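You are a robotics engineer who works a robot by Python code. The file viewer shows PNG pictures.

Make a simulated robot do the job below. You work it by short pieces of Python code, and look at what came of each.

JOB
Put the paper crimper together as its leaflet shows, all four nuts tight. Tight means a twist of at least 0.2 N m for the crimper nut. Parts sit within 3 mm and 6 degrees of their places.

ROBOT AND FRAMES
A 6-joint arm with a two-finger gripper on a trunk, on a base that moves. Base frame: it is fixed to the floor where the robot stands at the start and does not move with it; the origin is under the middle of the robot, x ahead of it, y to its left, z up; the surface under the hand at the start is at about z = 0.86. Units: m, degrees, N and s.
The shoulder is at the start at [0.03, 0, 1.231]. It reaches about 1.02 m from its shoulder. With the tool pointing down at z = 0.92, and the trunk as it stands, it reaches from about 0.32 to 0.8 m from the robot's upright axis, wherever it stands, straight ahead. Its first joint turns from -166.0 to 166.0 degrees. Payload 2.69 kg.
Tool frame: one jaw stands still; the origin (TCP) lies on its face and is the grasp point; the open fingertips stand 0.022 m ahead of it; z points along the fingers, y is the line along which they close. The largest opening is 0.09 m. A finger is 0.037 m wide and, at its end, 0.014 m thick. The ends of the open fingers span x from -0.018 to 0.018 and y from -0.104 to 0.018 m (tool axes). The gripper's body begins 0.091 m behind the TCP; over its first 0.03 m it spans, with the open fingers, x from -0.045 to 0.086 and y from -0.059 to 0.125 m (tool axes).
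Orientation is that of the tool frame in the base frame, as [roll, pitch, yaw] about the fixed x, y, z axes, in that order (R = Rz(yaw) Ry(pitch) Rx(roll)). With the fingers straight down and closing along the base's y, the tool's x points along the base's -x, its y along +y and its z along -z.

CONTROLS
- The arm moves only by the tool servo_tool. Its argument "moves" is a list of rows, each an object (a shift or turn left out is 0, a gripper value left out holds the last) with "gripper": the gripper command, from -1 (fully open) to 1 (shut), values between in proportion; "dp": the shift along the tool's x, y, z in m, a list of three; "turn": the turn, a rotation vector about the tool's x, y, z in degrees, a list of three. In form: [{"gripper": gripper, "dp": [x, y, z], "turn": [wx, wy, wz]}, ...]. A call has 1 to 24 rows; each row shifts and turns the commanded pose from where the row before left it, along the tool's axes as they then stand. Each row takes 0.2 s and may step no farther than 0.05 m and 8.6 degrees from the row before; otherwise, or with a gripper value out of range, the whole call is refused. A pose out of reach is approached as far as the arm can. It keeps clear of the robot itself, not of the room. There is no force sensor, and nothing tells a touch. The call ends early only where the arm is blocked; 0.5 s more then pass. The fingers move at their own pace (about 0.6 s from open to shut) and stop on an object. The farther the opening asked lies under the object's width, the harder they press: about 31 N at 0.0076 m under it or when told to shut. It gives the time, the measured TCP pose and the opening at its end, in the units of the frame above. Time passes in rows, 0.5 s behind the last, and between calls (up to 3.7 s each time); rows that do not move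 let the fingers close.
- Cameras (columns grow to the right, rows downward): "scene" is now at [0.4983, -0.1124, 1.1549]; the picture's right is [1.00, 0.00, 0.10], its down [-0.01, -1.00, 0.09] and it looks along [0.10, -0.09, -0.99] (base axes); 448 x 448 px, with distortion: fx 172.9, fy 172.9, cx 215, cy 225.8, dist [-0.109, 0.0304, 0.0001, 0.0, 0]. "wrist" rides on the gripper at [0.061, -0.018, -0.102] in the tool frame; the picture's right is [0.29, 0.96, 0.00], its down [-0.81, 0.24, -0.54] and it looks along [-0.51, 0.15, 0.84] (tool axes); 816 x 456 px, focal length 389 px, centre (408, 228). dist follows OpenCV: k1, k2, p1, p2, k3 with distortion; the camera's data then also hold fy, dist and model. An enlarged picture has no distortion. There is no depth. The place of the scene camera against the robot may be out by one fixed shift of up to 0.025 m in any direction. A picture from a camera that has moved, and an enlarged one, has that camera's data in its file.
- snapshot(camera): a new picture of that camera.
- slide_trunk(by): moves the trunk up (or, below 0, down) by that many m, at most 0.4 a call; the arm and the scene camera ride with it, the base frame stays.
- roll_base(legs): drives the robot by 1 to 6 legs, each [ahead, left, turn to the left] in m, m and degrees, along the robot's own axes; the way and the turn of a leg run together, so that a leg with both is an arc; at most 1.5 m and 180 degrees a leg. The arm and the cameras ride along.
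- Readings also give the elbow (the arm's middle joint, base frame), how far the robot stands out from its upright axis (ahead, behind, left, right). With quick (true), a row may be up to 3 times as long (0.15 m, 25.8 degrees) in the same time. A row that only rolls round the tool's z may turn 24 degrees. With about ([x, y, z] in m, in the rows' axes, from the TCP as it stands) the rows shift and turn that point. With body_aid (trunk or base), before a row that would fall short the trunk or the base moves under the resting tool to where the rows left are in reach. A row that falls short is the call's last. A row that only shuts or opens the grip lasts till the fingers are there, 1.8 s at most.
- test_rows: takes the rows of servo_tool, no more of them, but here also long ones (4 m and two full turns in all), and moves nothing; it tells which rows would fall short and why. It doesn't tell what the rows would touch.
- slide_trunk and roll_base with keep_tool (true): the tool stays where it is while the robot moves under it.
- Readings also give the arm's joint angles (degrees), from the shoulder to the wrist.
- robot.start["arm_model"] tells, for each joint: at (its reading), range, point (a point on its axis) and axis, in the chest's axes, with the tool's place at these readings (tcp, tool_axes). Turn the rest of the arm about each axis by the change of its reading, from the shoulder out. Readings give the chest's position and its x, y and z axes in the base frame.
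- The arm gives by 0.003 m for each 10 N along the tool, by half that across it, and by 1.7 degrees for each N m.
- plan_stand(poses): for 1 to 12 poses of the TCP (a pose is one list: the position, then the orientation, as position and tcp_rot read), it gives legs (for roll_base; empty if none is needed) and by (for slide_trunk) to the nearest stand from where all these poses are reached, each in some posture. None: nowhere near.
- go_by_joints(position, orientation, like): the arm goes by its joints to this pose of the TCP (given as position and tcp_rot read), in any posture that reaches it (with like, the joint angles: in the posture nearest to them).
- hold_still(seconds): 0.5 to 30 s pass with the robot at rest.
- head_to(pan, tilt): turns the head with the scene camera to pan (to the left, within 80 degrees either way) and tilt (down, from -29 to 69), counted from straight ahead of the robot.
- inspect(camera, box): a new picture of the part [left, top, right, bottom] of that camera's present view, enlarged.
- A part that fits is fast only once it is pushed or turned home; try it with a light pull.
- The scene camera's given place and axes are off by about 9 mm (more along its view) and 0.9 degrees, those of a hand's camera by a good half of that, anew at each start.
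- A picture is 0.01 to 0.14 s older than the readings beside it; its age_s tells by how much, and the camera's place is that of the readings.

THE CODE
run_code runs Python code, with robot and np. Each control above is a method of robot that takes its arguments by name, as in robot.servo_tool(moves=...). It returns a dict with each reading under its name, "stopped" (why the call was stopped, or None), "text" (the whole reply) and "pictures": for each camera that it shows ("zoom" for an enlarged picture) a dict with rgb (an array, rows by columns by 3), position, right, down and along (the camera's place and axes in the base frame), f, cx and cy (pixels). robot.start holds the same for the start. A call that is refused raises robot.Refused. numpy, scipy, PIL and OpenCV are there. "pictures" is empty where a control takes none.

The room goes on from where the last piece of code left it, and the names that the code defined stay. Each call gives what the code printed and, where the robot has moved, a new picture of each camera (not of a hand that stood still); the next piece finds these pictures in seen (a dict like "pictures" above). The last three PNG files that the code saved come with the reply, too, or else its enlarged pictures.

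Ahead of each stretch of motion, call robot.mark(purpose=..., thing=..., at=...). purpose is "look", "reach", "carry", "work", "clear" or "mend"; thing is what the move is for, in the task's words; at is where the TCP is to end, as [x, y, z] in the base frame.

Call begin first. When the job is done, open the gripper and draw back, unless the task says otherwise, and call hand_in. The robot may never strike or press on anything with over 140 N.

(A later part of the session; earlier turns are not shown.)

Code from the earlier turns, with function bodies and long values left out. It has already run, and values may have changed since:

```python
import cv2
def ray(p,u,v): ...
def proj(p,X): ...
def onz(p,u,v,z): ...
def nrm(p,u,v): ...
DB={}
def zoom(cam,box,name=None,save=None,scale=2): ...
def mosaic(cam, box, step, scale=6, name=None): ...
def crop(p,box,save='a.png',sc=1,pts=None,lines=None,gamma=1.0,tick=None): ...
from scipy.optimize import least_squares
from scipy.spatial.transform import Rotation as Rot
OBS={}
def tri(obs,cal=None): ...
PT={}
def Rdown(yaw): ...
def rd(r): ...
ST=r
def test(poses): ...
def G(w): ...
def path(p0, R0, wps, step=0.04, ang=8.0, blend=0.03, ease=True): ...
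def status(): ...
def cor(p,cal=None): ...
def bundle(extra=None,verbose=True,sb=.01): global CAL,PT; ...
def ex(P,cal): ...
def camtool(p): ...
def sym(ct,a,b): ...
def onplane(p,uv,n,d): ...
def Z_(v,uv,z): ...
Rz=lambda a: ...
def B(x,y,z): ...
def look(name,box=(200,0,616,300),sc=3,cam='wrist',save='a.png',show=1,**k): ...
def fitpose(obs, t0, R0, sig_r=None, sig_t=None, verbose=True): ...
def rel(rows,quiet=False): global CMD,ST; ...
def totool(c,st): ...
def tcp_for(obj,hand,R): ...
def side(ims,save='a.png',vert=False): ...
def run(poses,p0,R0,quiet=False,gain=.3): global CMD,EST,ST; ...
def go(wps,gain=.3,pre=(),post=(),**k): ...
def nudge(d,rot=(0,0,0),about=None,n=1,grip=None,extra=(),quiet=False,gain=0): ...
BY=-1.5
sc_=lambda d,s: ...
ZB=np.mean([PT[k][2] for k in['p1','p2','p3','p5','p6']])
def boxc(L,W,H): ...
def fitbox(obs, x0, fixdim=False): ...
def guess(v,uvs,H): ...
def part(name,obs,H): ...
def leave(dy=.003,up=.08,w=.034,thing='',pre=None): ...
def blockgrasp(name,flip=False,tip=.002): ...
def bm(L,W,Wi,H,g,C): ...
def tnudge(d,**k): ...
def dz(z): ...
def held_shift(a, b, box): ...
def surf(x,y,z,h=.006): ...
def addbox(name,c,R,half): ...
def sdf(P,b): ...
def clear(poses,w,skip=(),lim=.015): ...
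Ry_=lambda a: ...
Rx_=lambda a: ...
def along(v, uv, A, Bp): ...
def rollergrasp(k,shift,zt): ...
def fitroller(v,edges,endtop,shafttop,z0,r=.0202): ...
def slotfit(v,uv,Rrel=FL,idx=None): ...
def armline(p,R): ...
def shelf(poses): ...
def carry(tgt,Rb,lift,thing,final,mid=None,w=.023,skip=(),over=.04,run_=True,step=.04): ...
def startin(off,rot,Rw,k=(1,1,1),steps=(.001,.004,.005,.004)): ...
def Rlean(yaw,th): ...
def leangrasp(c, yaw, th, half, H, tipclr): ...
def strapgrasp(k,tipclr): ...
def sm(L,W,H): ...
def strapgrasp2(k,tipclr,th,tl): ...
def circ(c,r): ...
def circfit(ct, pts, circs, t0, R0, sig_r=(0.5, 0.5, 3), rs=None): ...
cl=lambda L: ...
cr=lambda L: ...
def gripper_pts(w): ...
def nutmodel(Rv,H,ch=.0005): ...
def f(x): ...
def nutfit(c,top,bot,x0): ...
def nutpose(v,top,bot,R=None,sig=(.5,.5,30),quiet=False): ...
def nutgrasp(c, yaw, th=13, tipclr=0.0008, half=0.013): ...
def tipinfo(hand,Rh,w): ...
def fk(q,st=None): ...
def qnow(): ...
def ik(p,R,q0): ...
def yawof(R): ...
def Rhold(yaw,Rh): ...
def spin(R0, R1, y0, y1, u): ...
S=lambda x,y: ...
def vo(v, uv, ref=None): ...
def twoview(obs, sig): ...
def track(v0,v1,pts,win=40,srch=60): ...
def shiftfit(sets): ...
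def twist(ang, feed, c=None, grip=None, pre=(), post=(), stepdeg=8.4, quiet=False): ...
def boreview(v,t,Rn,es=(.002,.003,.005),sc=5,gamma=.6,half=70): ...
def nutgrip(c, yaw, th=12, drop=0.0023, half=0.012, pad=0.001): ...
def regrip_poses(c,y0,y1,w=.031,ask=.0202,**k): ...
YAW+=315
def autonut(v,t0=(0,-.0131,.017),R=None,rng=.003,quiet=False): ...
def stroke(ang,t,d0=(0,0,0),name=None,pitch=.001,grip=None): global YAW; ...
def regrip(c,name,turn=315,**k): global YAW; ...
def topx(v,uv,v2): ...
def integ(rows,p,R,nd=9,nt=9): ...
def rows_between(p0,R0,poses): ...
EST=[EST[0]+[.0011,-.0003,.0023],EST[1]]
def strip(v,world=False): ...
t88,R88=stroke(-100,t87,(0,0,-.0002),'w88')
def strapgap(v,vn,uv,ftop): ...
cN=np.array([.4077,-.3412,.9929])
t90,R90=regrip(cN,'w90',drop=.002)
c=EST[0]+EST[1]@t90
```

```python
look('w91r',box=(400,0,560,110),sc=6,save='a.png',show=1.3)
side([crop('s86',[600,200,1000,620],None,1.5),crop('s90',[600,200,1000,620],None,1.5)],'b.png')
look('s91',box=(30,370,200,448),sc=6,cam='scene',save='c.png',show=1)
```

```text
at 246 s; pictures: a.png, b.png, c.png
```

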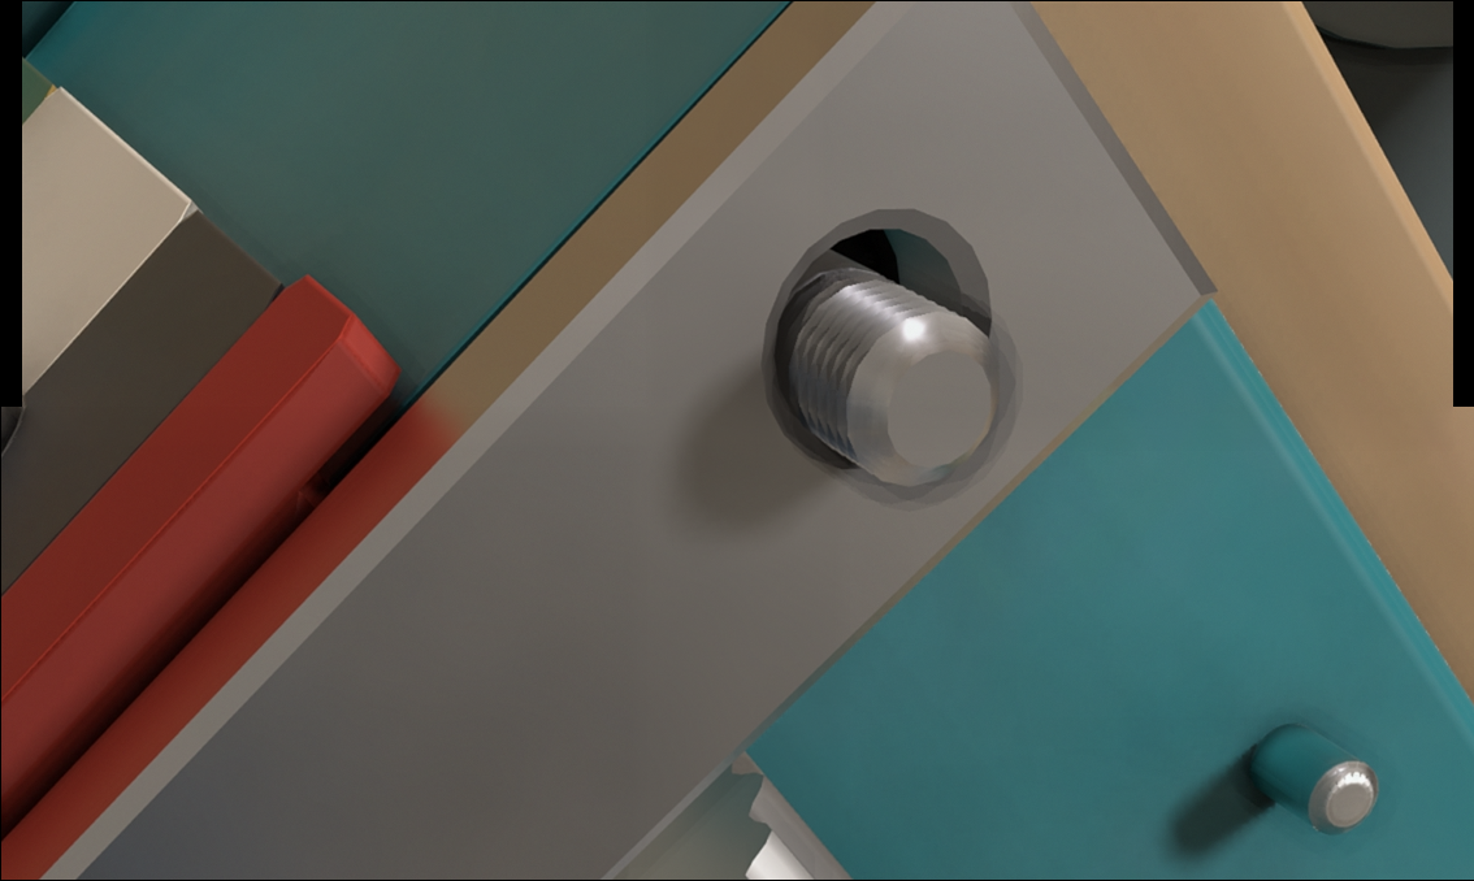

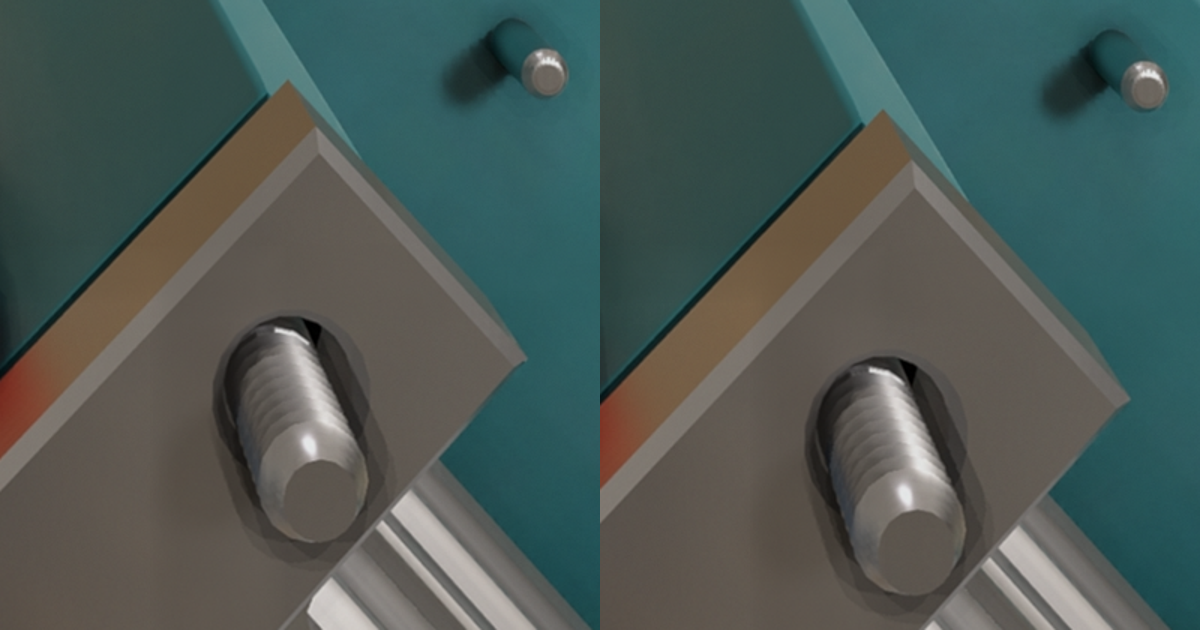

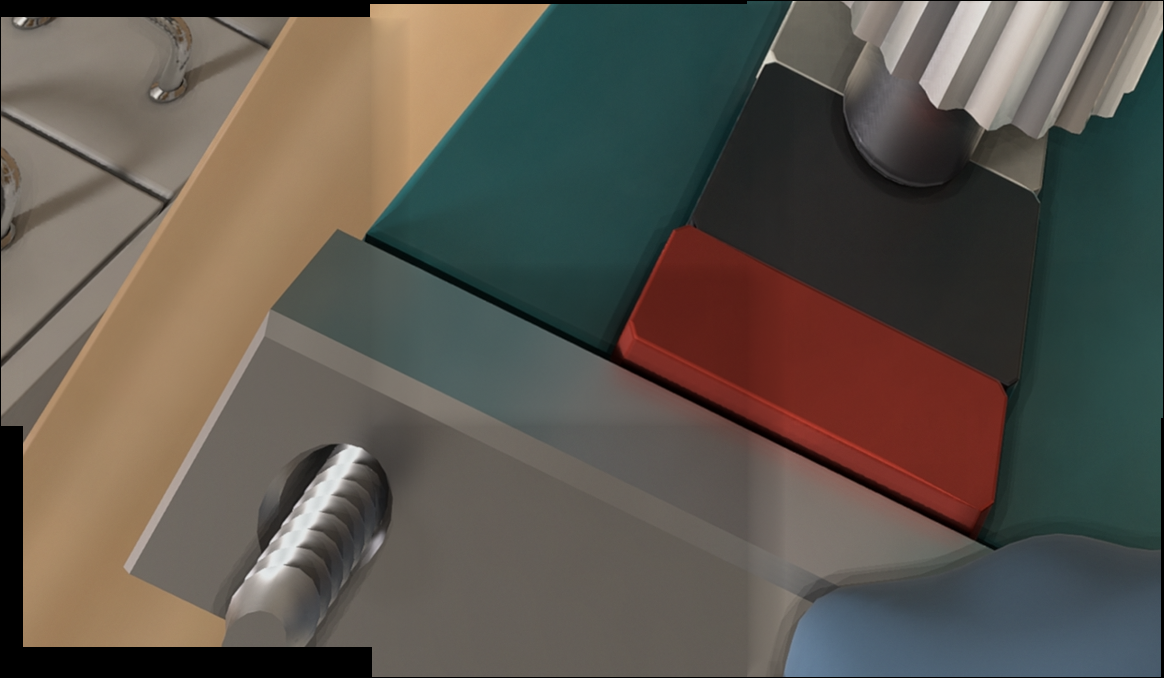

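```python
robot.mark(purpose='work',thing='first nut',at=nutgrip(cN,YAW-100)[0].tolist())
t92,R92=stroke(-100,t90,(0,0,0),'w92')
side([strip(v) for v in('w90','w91','w92')],'b.png',vert=True)
look('w92r',box=(120,10,370,150),sc=5,save='c.png',show=1)
```

```text
t 249.1 p [ 0.4166 -0.3396  1.0127] rot [167.7, 0.1, 107.2] open 0.0235 J [46.4, 33.6, 0.0, 115.3, 24.5, 27.4, 4.9]
  err mm [ 0.6 -1.1  0.7] deg [-0.01 -0.32  0.12]
nut in tool [ -0.43 -12.75  16.5 ] yaw mod 30: world 25.7, against hand 8.5 by readings [ 0.4082 -0.3427  0.9939]
by command [ 0.4075 -0.3416  0.9933]
at 249 s; pictures: scene, wrist, a.png, b.png, c.png
```

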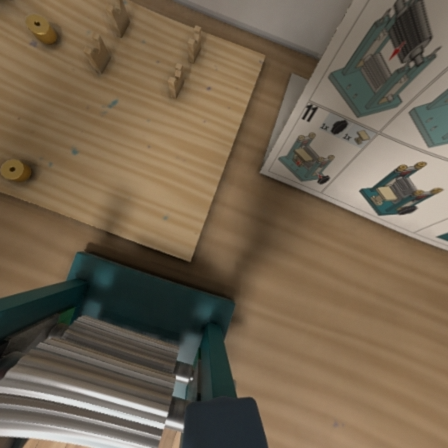

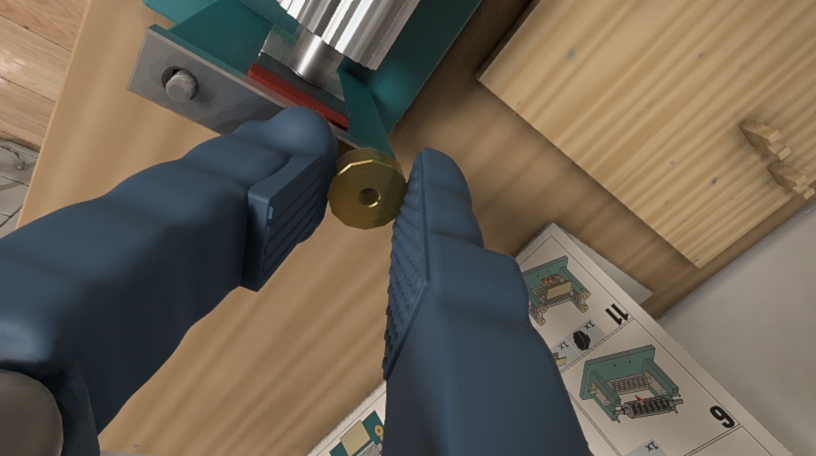

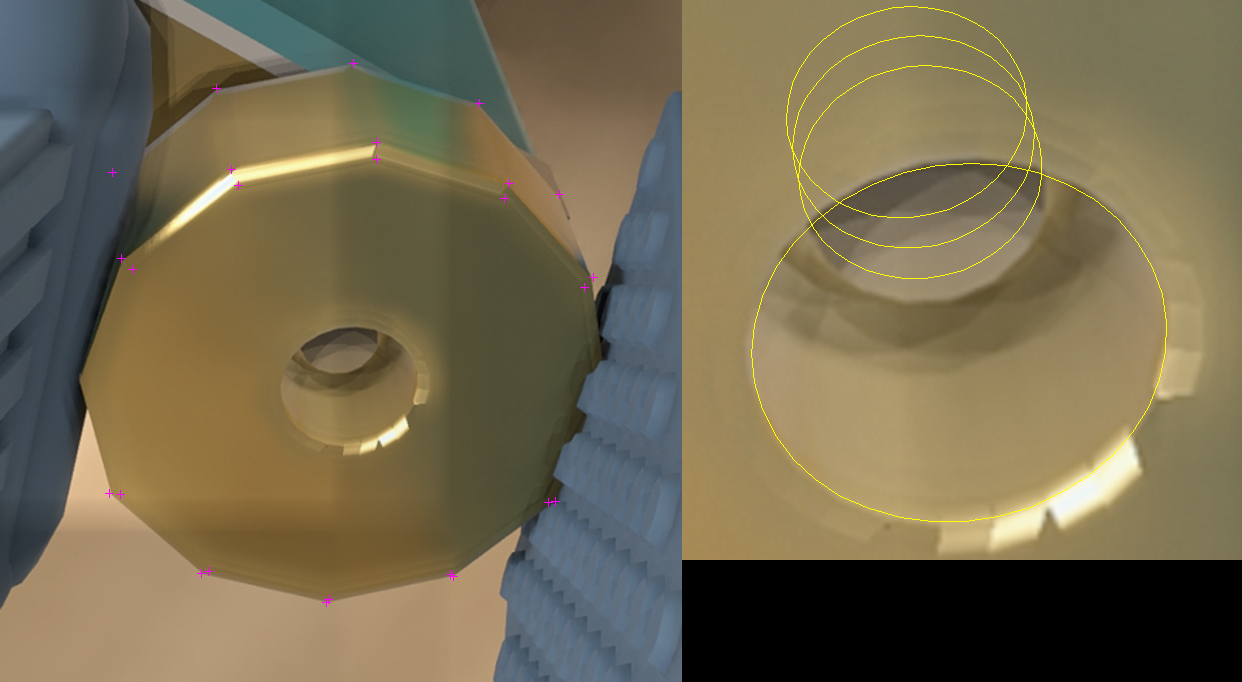

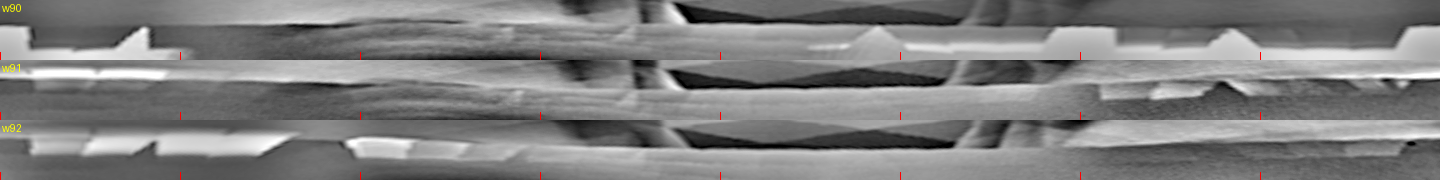

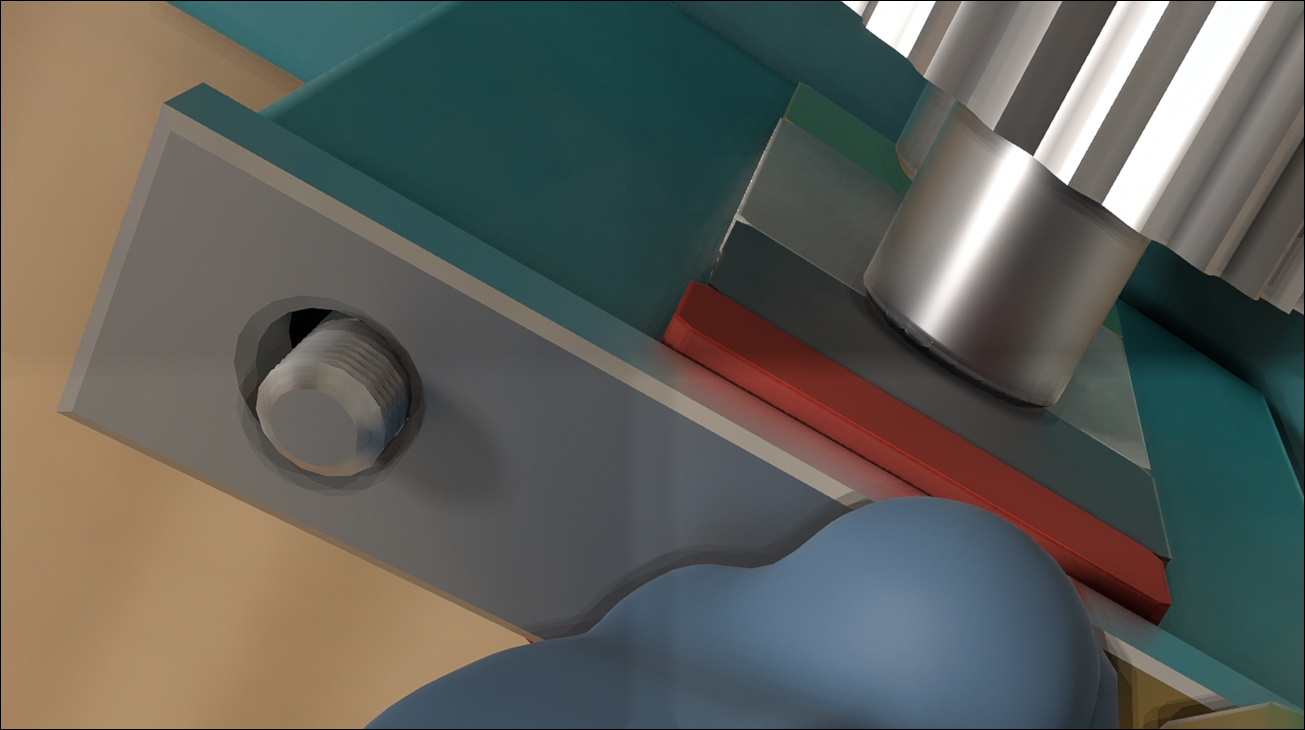

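```python
robot.mark(purpose='work',thing='first nut',at=nutgrip(cN,YAW-105)[0].tolist())
t93,R93=stroke(-105,t90,(0,0,0),'w93')
side([strip(v) for v in('w90','w92','w93')],'b.png',vert=True)
look('w93b',box=(270,120,430,330),sc=6,save='c.png',show=1)
```

```text
t 252.1 p [ 0.4065 -0.351   1.013 ] rot [168.1, -0.3, 2.0] open 0.0244 J [38.9, 32.8, 0.0, 116.6, -22.0, 23.9, 158.7]
  err mm [-1.5 -0.8  1.2] deg [ 0.11 -0.3  -0.08]
nut in tool [ -0.02 -13.54  18.45] yaw mod 30: world 15.5, against hand 13.6 by readings [ 0.4063 -0.3416  0.9922]
by command [ 0.4076 -0.3408  0.9909]
at 252 s; pictures: scene, wrist, a.png, b.png, c.png
```

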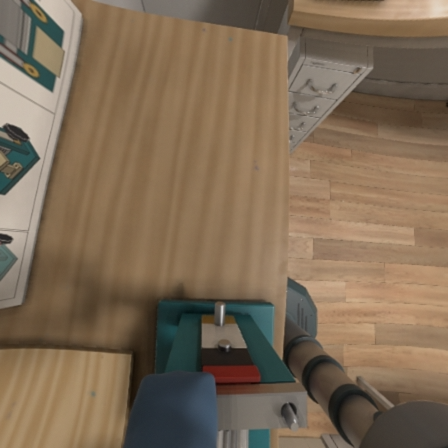

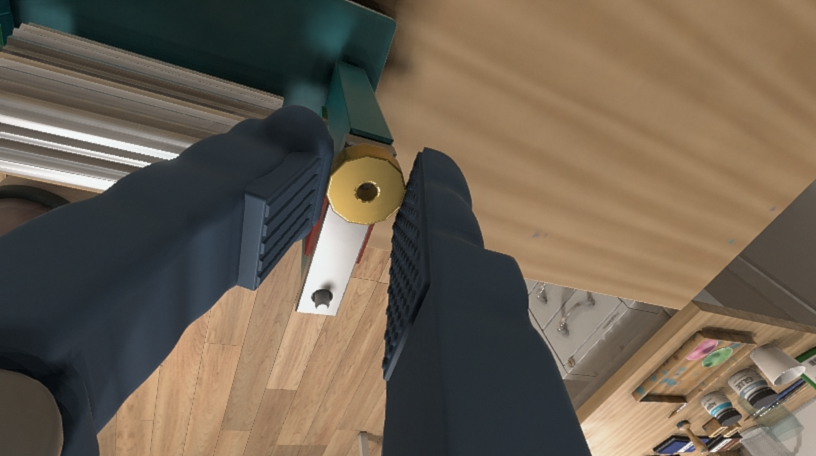

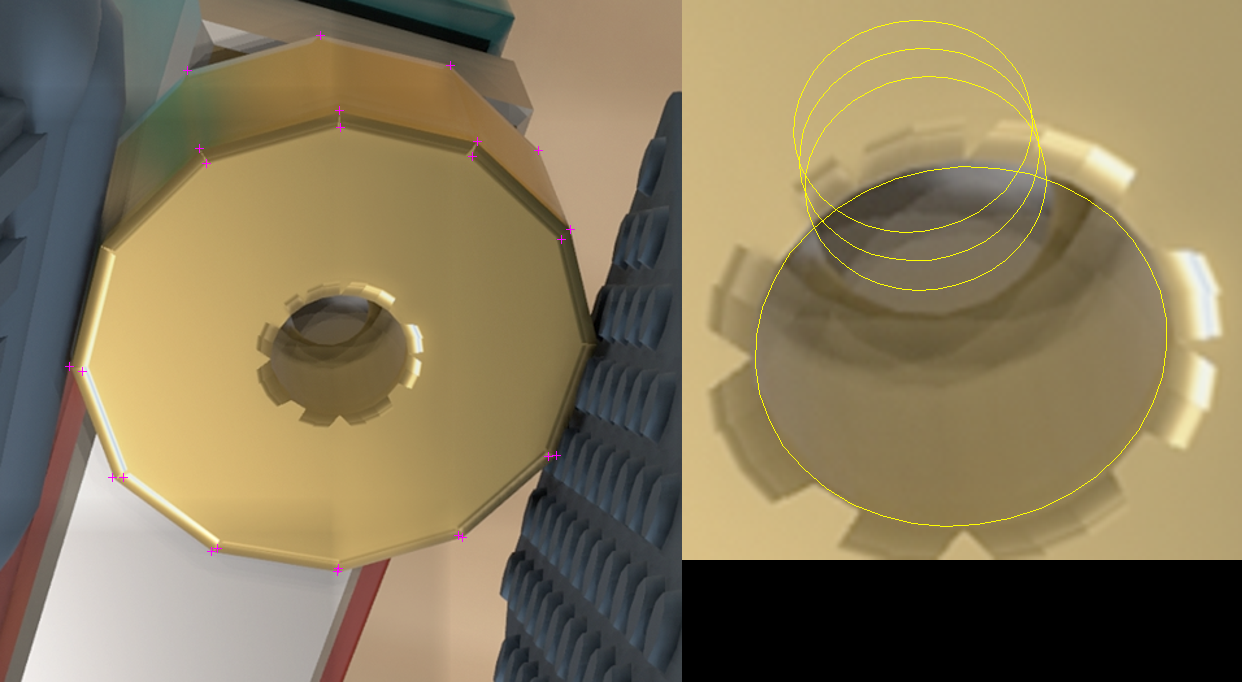

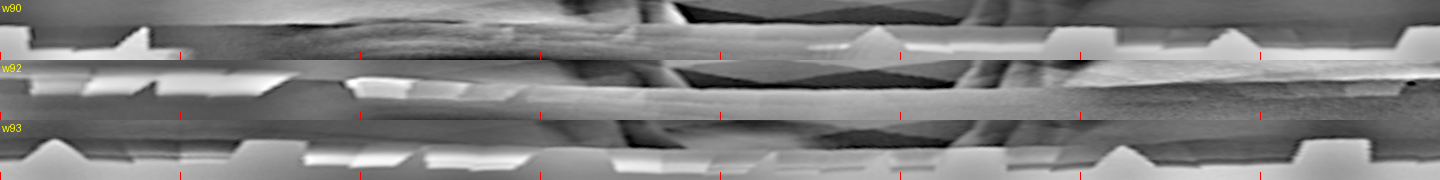

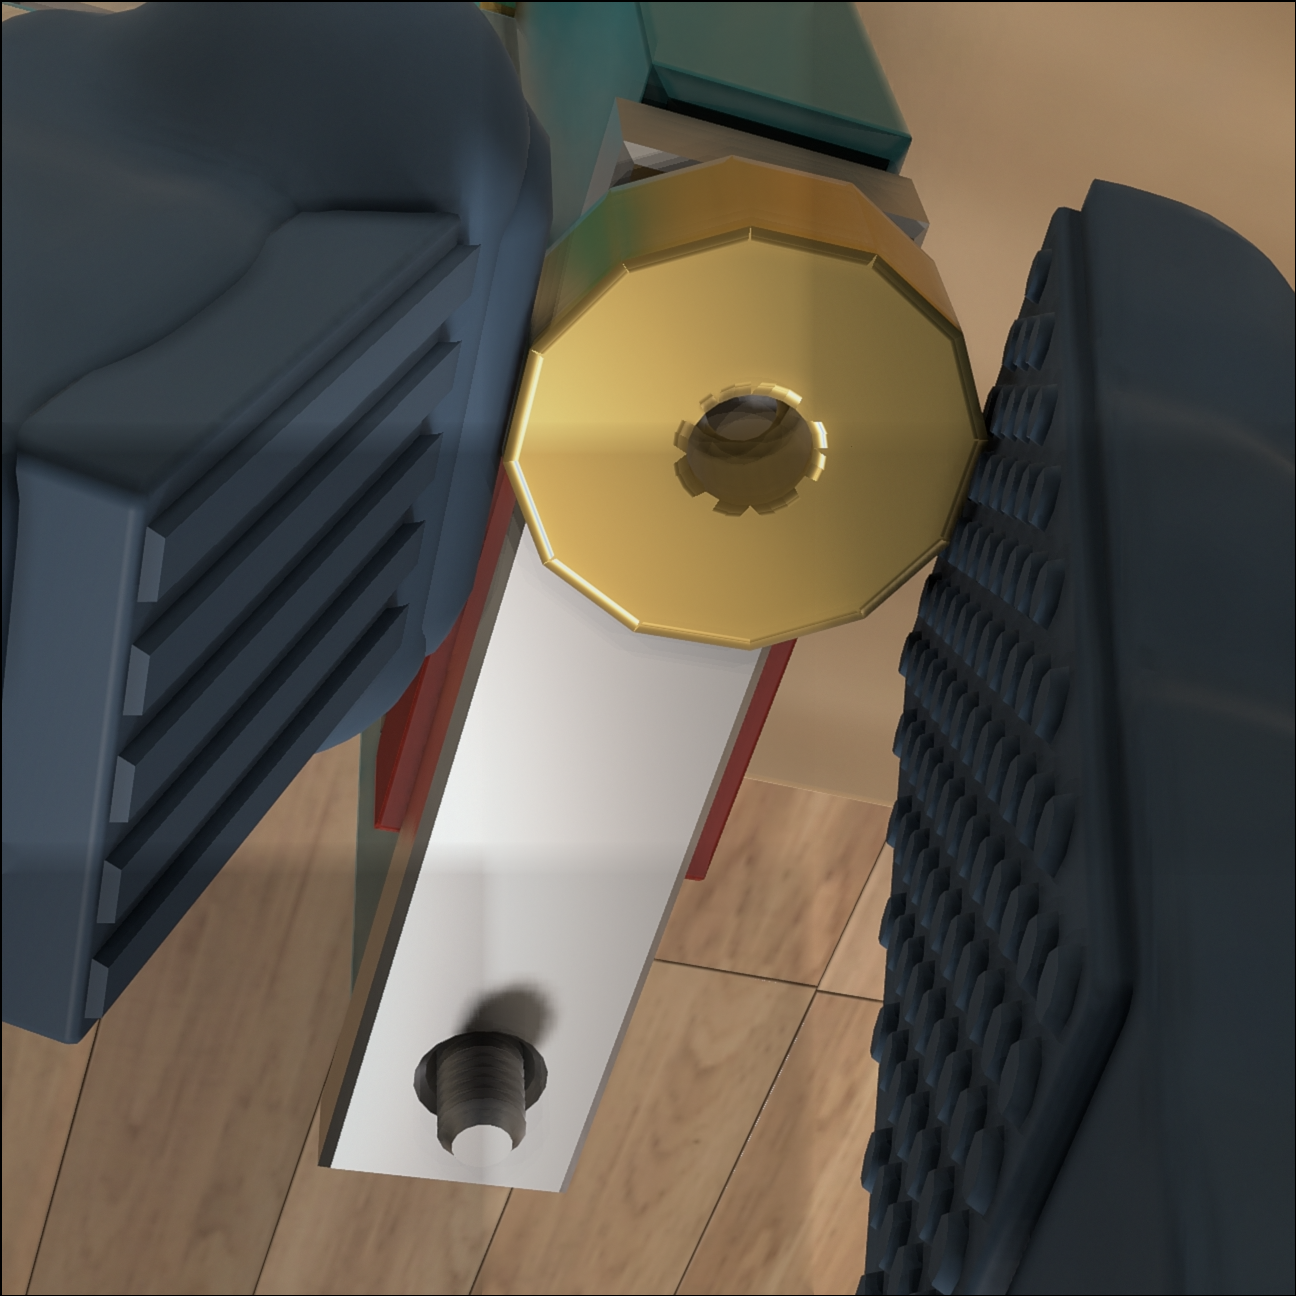

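```python
t93=DB['w93']['nut'][:3]
s0=seen['scene']['rgb'].copy()
p,R=EST;c=p+R@t93
ps=[(p,R,1)]+[(c+Rz(-3*i)@(p-c),Rz(-3*i)@R) for i in(1,2,3)]
robot.mark(purpose='work',thing='first nut',at=ps[-1][0].tolist())
run(ps,p,R,gain=0);YAW-=9
look('w94',box=(270,90,480,280),sc=5,save=None);t94,R94=autonut('w94',t93)
side([DB['w93']['nutim'],DB['w94']['nutim']],'a.png');side([strip(v,True) for v in('w92','w93','w94')],'b.png',vert=True)
```

```text
t 253.5 p [ 0.4068 -0.3503  1.0138] rot [167.9, -0.3, -6.7] open 0.0242 J [38.4, 33.1, 0.0, 115.9, -23.6, 26.0, 169.2]
  err mm [ 0.3 -0.1  2. ] deg [-0.13 -0.29  0.22]
nut in tool [  0.14 -13.37  18.78] yaw mod 30: world 15.5, against hand 22.3 by readings [ 0.4081 -0.3413  0.9926]
at 254 s; pictures: scene, wrist, a.png, b.png
```

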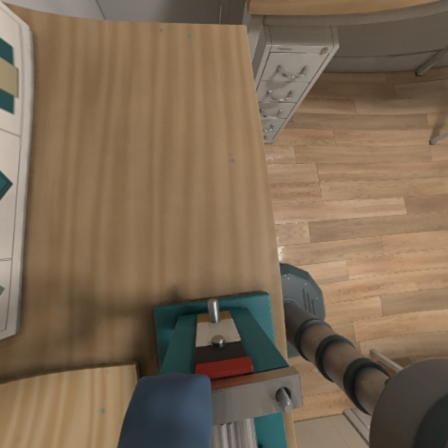

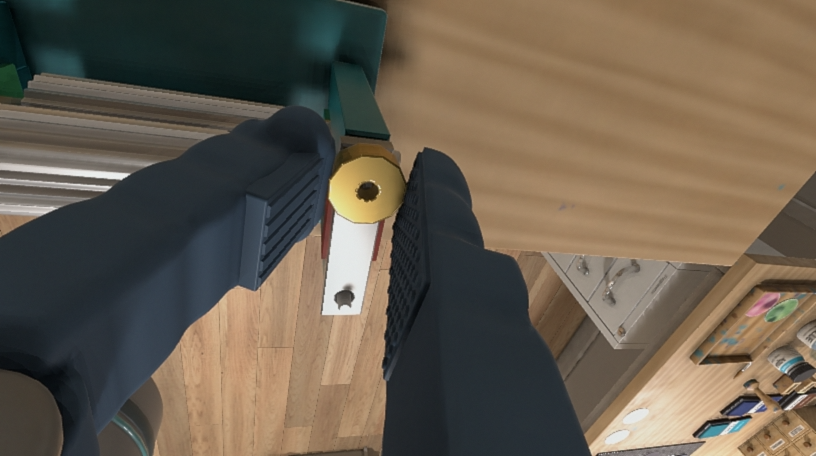

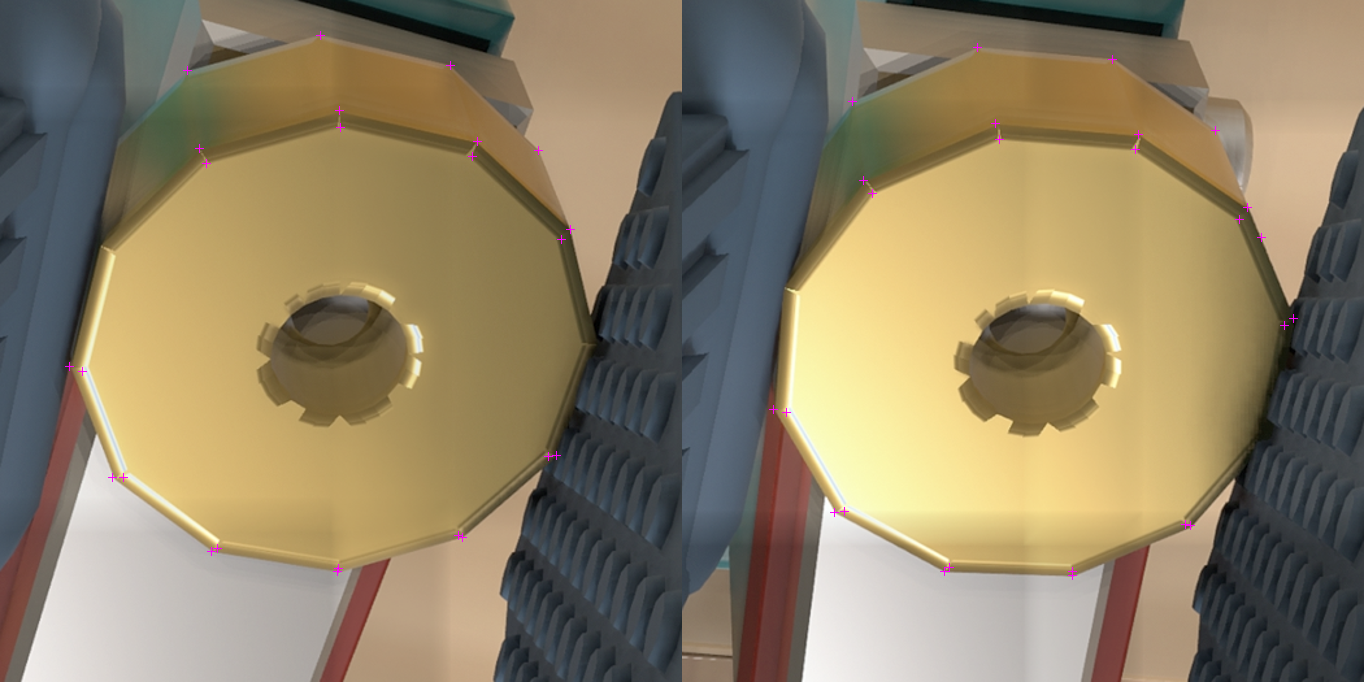

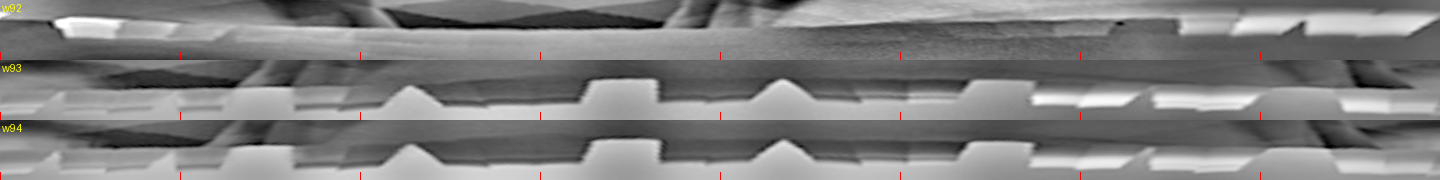

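```python
def snap2():
    o={}
    for cam in('scene','wrist'):
        o[cam]=robot.snapshot(camera=cam)['pictures'][cam]
    o['z']=mosaic('scene',[120,20,440,280],(160,130),3);return o
def springback(a,b):
    # turn of the hand between two pairs of pictures, from far features (floor and room)
    out=[]
    for key in('z',):
        A,Bq=a[key],b[key];ga=cv2.cvtColor(A['rgb'],cv2.COLOR_RGB2GRAY);gb=cv2.cvtColor(Bq['rgb'],cv2.COLOR_RGB2GRAY)
        m=cv2.erode((ga>0).astype(np.uint8),np.ones((41,41)));P=cv2.goodFeaturesToTrack(ga,400,.01,15,mask=m)
        Q,s,_=cv2.calcOpticalFlowPyrLK(ga,gb,P,None,winSize=(31,31));P=P[s[:,0]==1,0];Q=Q[s[:,0]==1,0]
        d1=np.array([ray(A,*u)[1] for u in P]);d2=np.array([ray(A,*u)[1] for u in Q]);o=np.array(A['position'])
        zb=o+d1*((.864-o[2])/d1[:,2])[:,None];onb=(zb[:,0]>.31)&(d1[:,2]<0)
        dist=np.where(onb,(.864-o[2])/d1[:,2],np.where(d1[:,2]<0,np.minimum((.2-o[2])/d1[:,2],2),2));X=d1*dist[:,None]
        n2=d2/np.linalg.norm(d2,axis=1)[:,None]
        def r(x):
            Y=(X-x[3:])@Rot.from_rotvec(x[:3]).as_matrix();return ((Y/np.linalg.norm(Y,axis=1)[:,None]-n2)*A['f']).ravel()
        s=least_squares(r,np.zeros(6),loss='soft_l1',f_scale=.3,x_scale=.001);print(len(P),'turn deg',np.round(np.degrees(s.x[:3]),3),'shift mm',np.round(s.x[3:]*1e3,2),'med res',np.median(np.abs(s.fun)).round(2))
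        return s.x
a_=snap2()
p,R=EST;hy=Rz(YAW)[:,1]
robot.mark(purpose='clear',thing='first nut',at=(p+hy*.002+[0,0,.035]).tolist())
run([(p+hy*.0015+[0,0,.001],R,G(.034))],p,R,gain=0)
b_=snap2();x=springback(a_,b_)
look('w95',box=(270,90,480,280),sc=5,save=None);t95,R95=autonut('w95',t94);side([DB['w95']['nutim']])
```

```text
t 254.4 p [ 0.406  -0.3512  1.0126] rot [168.0, -0.2, -7.1] open 0.034 J [38.5, 33.3, 0.0, 115.8, -23.5, 26.1, 169.4]
  err mm [-0.3  0.5 -0.2] deg [-0.02 -0.2  -0.18]
360 turn deg [ 0.1    0.05  -0.472] shift mm [-1.39 -1.02 -1.28] med res 0.05
nut in tool [  0.91 -14.26  17.3 ] yaw mod 30: world 14.3, against hand 21.5 by readings [ 0.4083 -0.341   0.9927]
at 254 s; pictures: scene, wrist, a.png
```

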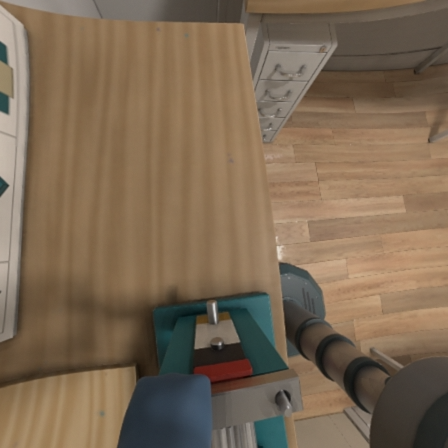

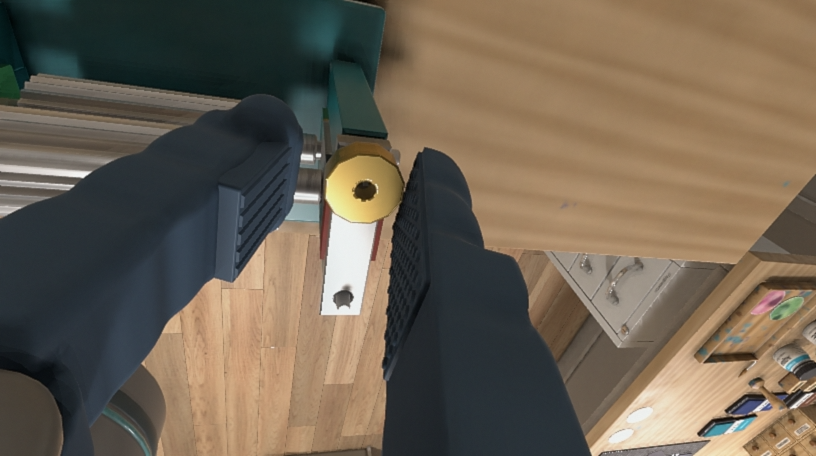

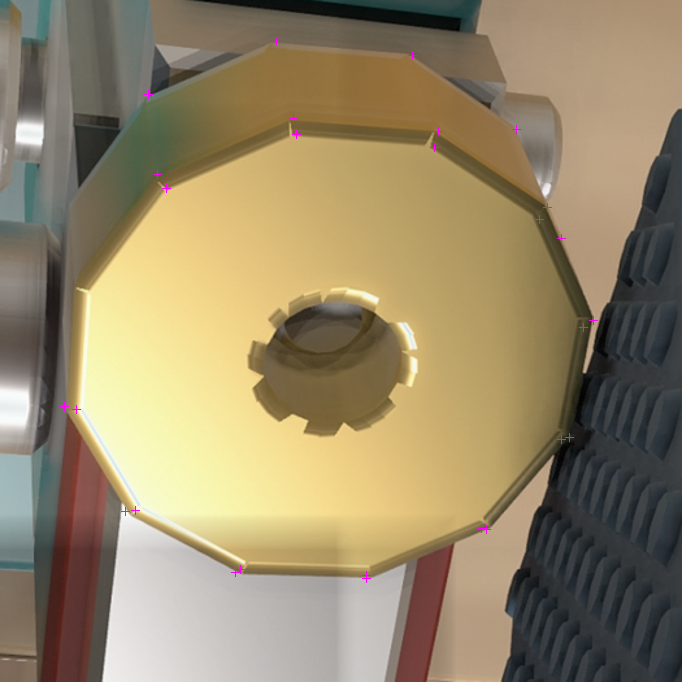

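```python
c=cor('w84k');K=lambda x,y:(x/1.3,y/1.3)
b1=onz(c,*K(400,624),ZB);b2=onz(c,*K(846,528),ZB);print('sign foot',b1,b2,'board edge',onz(c,*K(386,638),ZB),onz(c,*K(0,720),ZB))
u=(b2-b1)/np.linalg.norm(b2-b1);n=np.cross(u,[0,0,1])
for uv_ in((922,1190),(1326,1092)): print('top',onplane(c,K(*uv_),n,n@b1))
print('n3',onz(c,*K(327,331),ZB+.013),'n4',onz(c,*K(572,599),ZB+.013))
print([k for k in PT],[k for k in OBS if 'sign' in str(k).lower() or 'n4' in str(k)] if isinstance(OBS,dict) else len(OBS))
for v in('s8','w8f','s31','w31f','s56','w56f','s84','s72','w72k'):
    c2_=cor(v);print(v,DB[v]['rgb'].shape,np.round(c2_['position'],3),np.round(proj(c2_,[[.757,.072,.903],[.8168,.0713,.8836],[.835,.056,.97]])).tolist())
```

```text
sign foot [0.8305 0.0509 0.8706] [0.8348 0.1389 0.8706] board edge [0.8341 0.0497 0.8706] [ 0.83   -0.024   0.8706]
top [0.8305 0.0507 0.9689]
top [0.8339 0.1198 0.9691]
n3 [ 0.7163 -0.0158  0.8836] n4 [0.8096 0.063  0.8836]
['LF', 'LN', 'RN', 'bFL', 'bFR', 'bNL', 'bNR', 'fAb', 'fAf', 'fAn', 'fBf', 'fBn', 'lf', 'n1', 'n2', 'n3', 'n4', 'p1', 'p2', 'p3', 'p5', 'p6', 'pL', 'pR', 'sAf', 'sAn', 'sBf', 'sBn', 'th', 'R1L', 'R1R', 'R2L', 'R2R'] []
s8 (1598, 1910, 3) [0.539 0.06  1.004] [[1588.0, 1463.0], [1615.0, 1522.0], [2533.0, 2898.0]]
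w8f (1368, 2448, 3) [ 0.603 -0.078  1.056] [[750.0, 1087.0], [546.0, 1071.0], [114.0, 1485.0]]
s31 (1195, 1771, 3) [0.726 0.098 0.962] [[826.0, 531.0], [1174.0, 659.0], [7768.0, 9660.0]]
w31f (1149, 1112, 3) [ 0.74  -0.055  1.015] [[428.0, 925.0], [38.0, 1011.0], [-115.0, 1679.0]]
s56 (1510, 1979, 3) [ 0.625 -0.054  0.973] [[1694.0, 197.0], [1864.0, 346.0], [4112.0, -1049.0]]
w56f (716, 1112, 3) [ 0.552 -0.195  0.991] [[647.0, 488.0], [398.0, 568.0], [623.0, 1147.0]]
s84 (923, 1731, 3) [ 0.449 -0.235  1.085] [[1091.0, -183.0], [1240.0, -98.0], [1776.0, -869.0]]
s72 (1347, 1088, 3) [ 0.623 -0.099  0.975] [[1259.0, 200.0], [1429.0, 583.0], [6745.0, -1388.0]]
w72k (714, 1167, 3) [ 0.598 -0.258  1.002] [[675.0, 728.0], [260.0, 796.0], [456.0, 1685.0]]
at 254 s; pictures: none, as the robot has not moved
```

```python
crop('s31',[400,0,1771,1195],'a.png',1,gamma=.8);crop('w31f',[0,500,900,1149],'b.png',1.4,gamma=.8);crop('s56',[1300,0,1979,700],'c.png',1.5,gamma=.8)
```

```text
at 254 s; pictures: a.png, b.png, c.png
```

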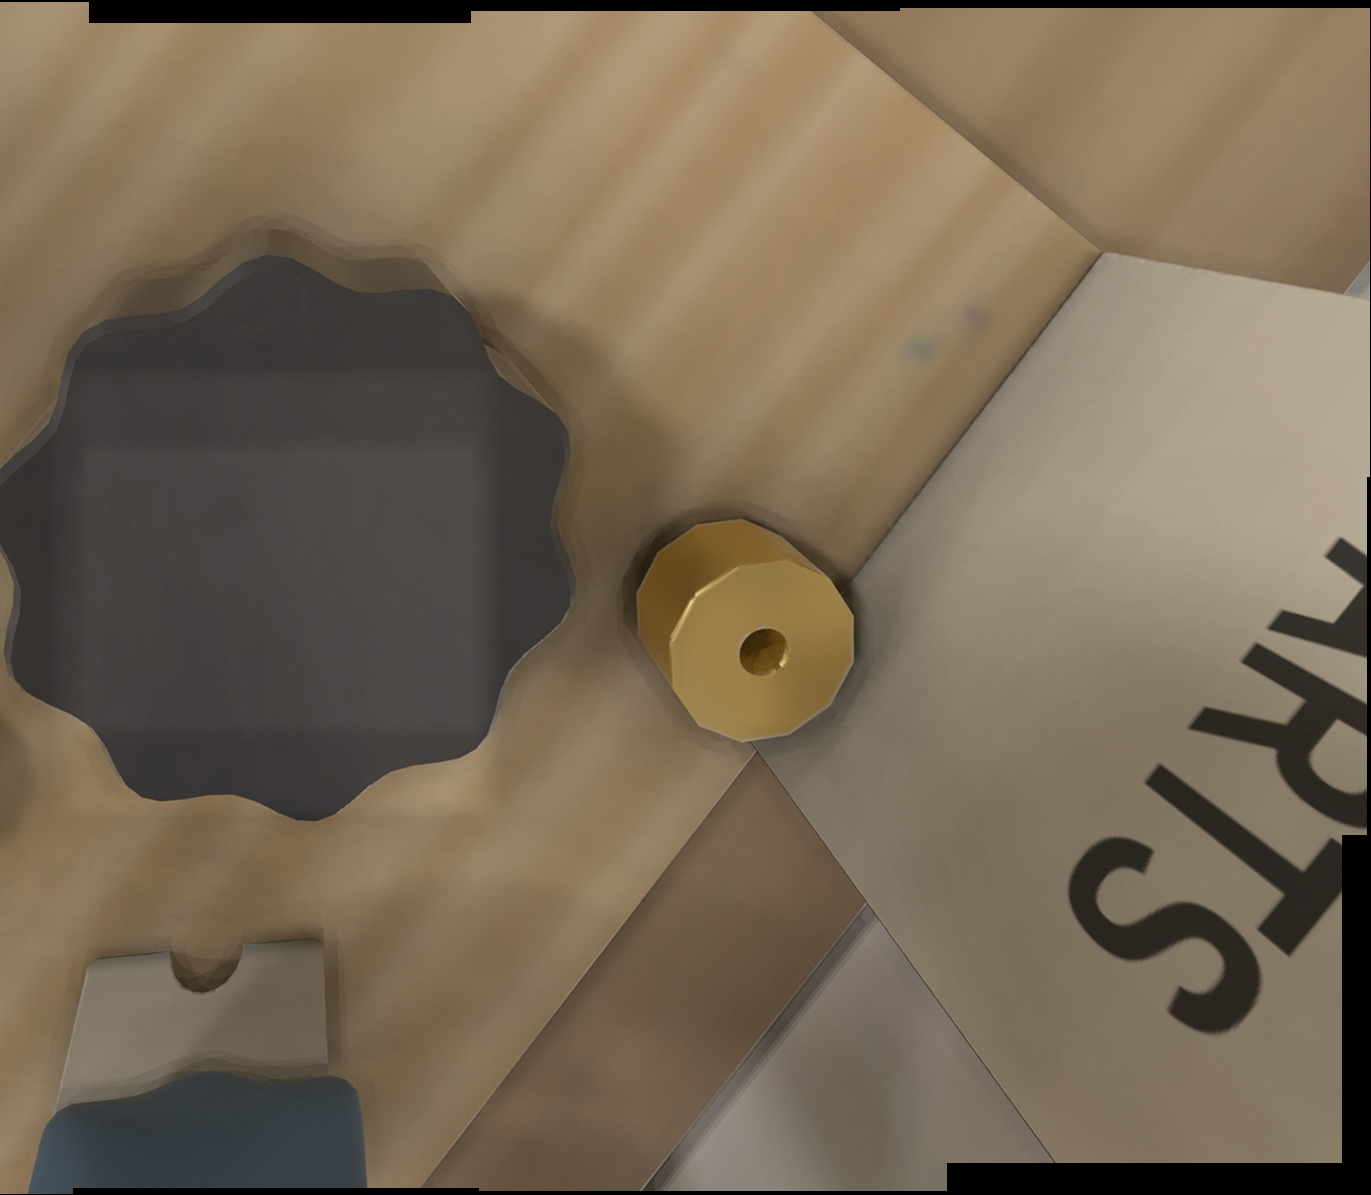

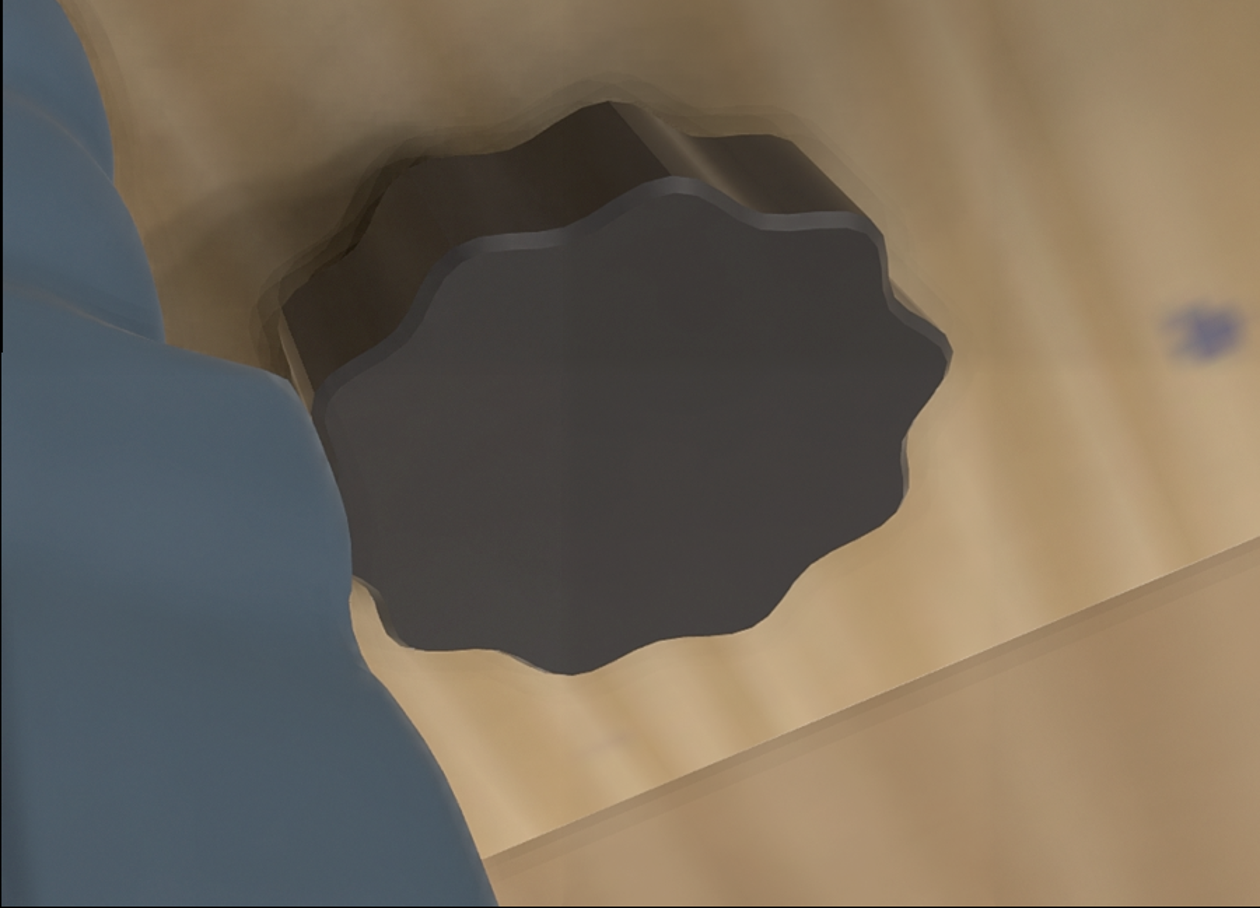

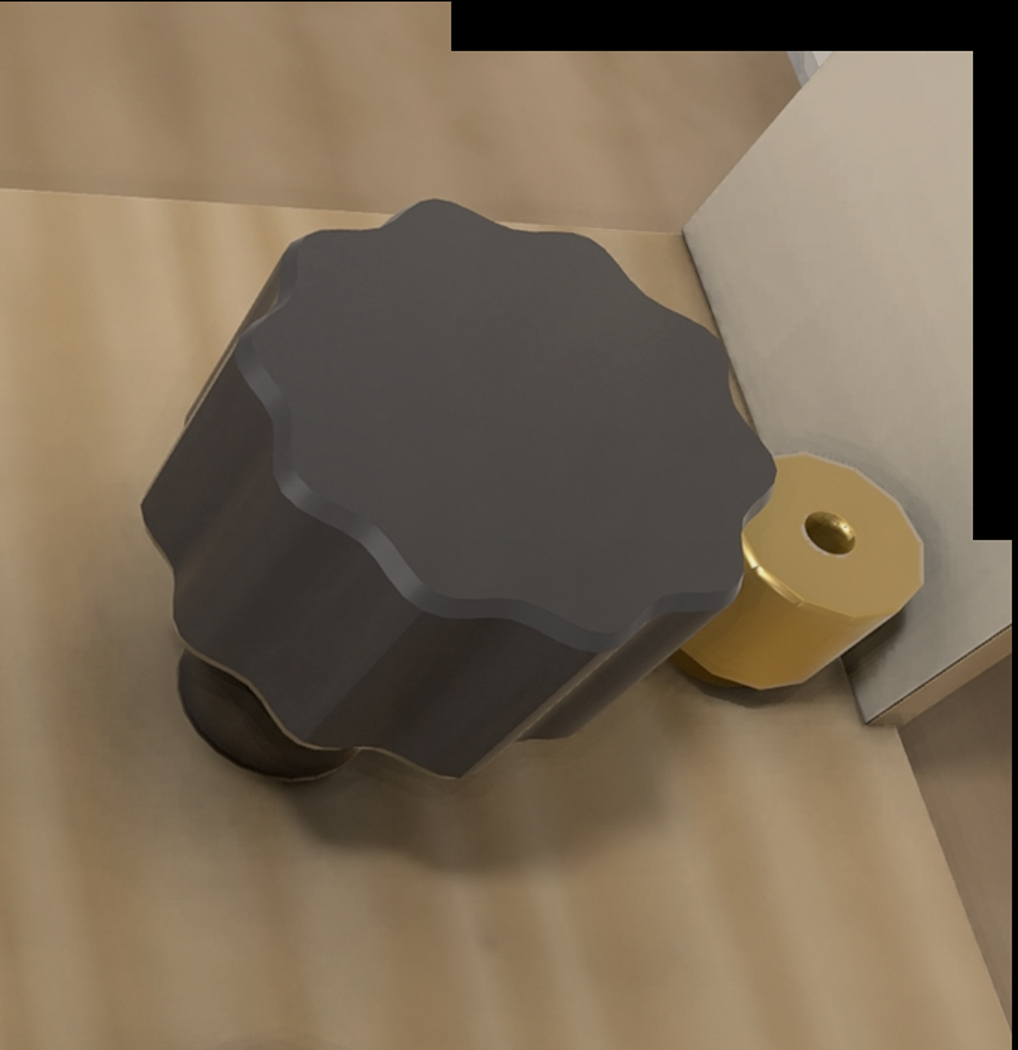

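```python
KV=[('s31',[(x+400,y) for x,y in[(270,255),(455,295),(568,430),(568,610),(480,745),(313,820),(145,797),(12,680),(80,337)]],[]),
('w31f',[(x/1.4,500+y/1.4) for x,y in[(678,177),(870,220),(952,352),(903,503),(755,625),(570,674),(400,642),(315,400),(465,243)]],[(x/1.4,500+y/1.4) for x,y in[(607,101),(785,138),(410,158),(280,305)]]),
('s56',[(1300+x/1.5,y/1.5) for x,y in[(435,199),(588,236),(720,340),(777,472),(735,603),(603,652),(420,610),(280,488),(237,348),(297,238)]],[(1300+x/1.5,y/1.5) for x,y in[(141,506),(180,635),(305,742),(458,778)]])]
def f(x):
    a=np.radians(x[5]+36*np.arange(10));r=[]
    for i,(v,T_,B_) in enumerate(KV):
        c=cor(v);off=x[6+3*i:9+3*i]
        for U,z in((T_,x[3]),(B_,x[4])):
            P=proj(c,np.c_[x[0]+x[2]*np.cos(a),x[1]+x[2]*np.sin(a),np.full(10,z)]+off)
            for u_ in U: d=P-u_;r+=list(d[np.argmin((d**2).sum(1))]/3)
        r+=list(off/.0008)
    return np.array(r)
s=min([least_squares(f,np.r_[.757,.072,.028,.902,.886,a_,np.zeros(9)],x_scale=np.r_[[.001]*5,1,[.001]*9],loss='soft_l1') for a_ in(0,12,24)],key=lambda s:s.cost)
print(s.x[:6],np.round(s.x[6:]*1e3,1),np.abs(s.fun).max());KN=s.x[:6].copy()
for v,U in(('s56',[(1300+x/1.5,y/1.5) for x,y in[(178,680),(215,745),(300,781),(350,758)]]),('s72',[(660,575),(690,645),(770,682),(830,660)]),('w72k',[(417,455),(470,400),(555,373),(585,380)])):
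    P=np.array([onz(cor(v),*u_,ZB+.0007) for u_ in U]);A=np.c_[2*P[:,:2],np.ones(len(P))];q=np.linalg.lstsq(A,(P[:,:2]**2).sum(1),rcond=None)[0];print(v,q[:2],np.sqrt(q[2]+q[:2]@q[:2]),np.linalg.norm(P[:,:2]-KN[:2],axis=1))
c=cor('s31')
print('n4',onz(c,1164,652,ZB+.013),onz(cor('s56'),1300+829/1.5,533/1.5,ZB+.013),tri([('s31',(1164,652)),('s56',(1300+829/1.5,533/1.5)),('w84k',K(572,599))]))
print('sign',onz(c,1156,750,ZB),onz(c,1503,252,ZB),onz(cor('s56'),1300+867/1.5,723/1.5,ZB),onz(cor('s56'),1300+683/1.5,232/1.5,ZB))
print('n3',onz(cor('s72'),597,989,ZB+.013),onz(cor('w72k'),365,312,ZB+.013),'n1',onz(cor('s72n1'),226,235,ZB+.013))
```

```text
[ 0.7486  0.0621  0.0289  0.8992  0.8853 18.8265] [ 0.3  0.2  0.2 -0.2 -0.2 -0.9 -0.1 -0.   0.6] 2.642942580651417
s56 [0.7479 0.0612] 0.012640698854422117 [0.0133 0.0134 0.0138 0.0127]
s72 [0.7478 0.061 ] 0.012687003500685183 [0.0136 0.0142 0.0134 0.0127]
w72k [0.7468 0.0557] 0.012059851695925284 [0.0163 0.0187 0.0166 0.0138]
n4 [0.815  0.0714 0.8836] [0.8134 0.0691 0.8836] [0.8177 0.0708 0.8808]
sign [0.8384 0.0532 0.8706] [0.8384 0.1443 0.8706] [0.8339 0.0553 0.8706] [0.8383 0.1436 0.8706]
n3 [ 0.7205 -0.0102  0.8836] [ 0.7199 -0.0148  0.8836] n1 [ 0.5262 -0.0554  0.8836]
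at 254 s; pictures: none, as the robot has not moved
```

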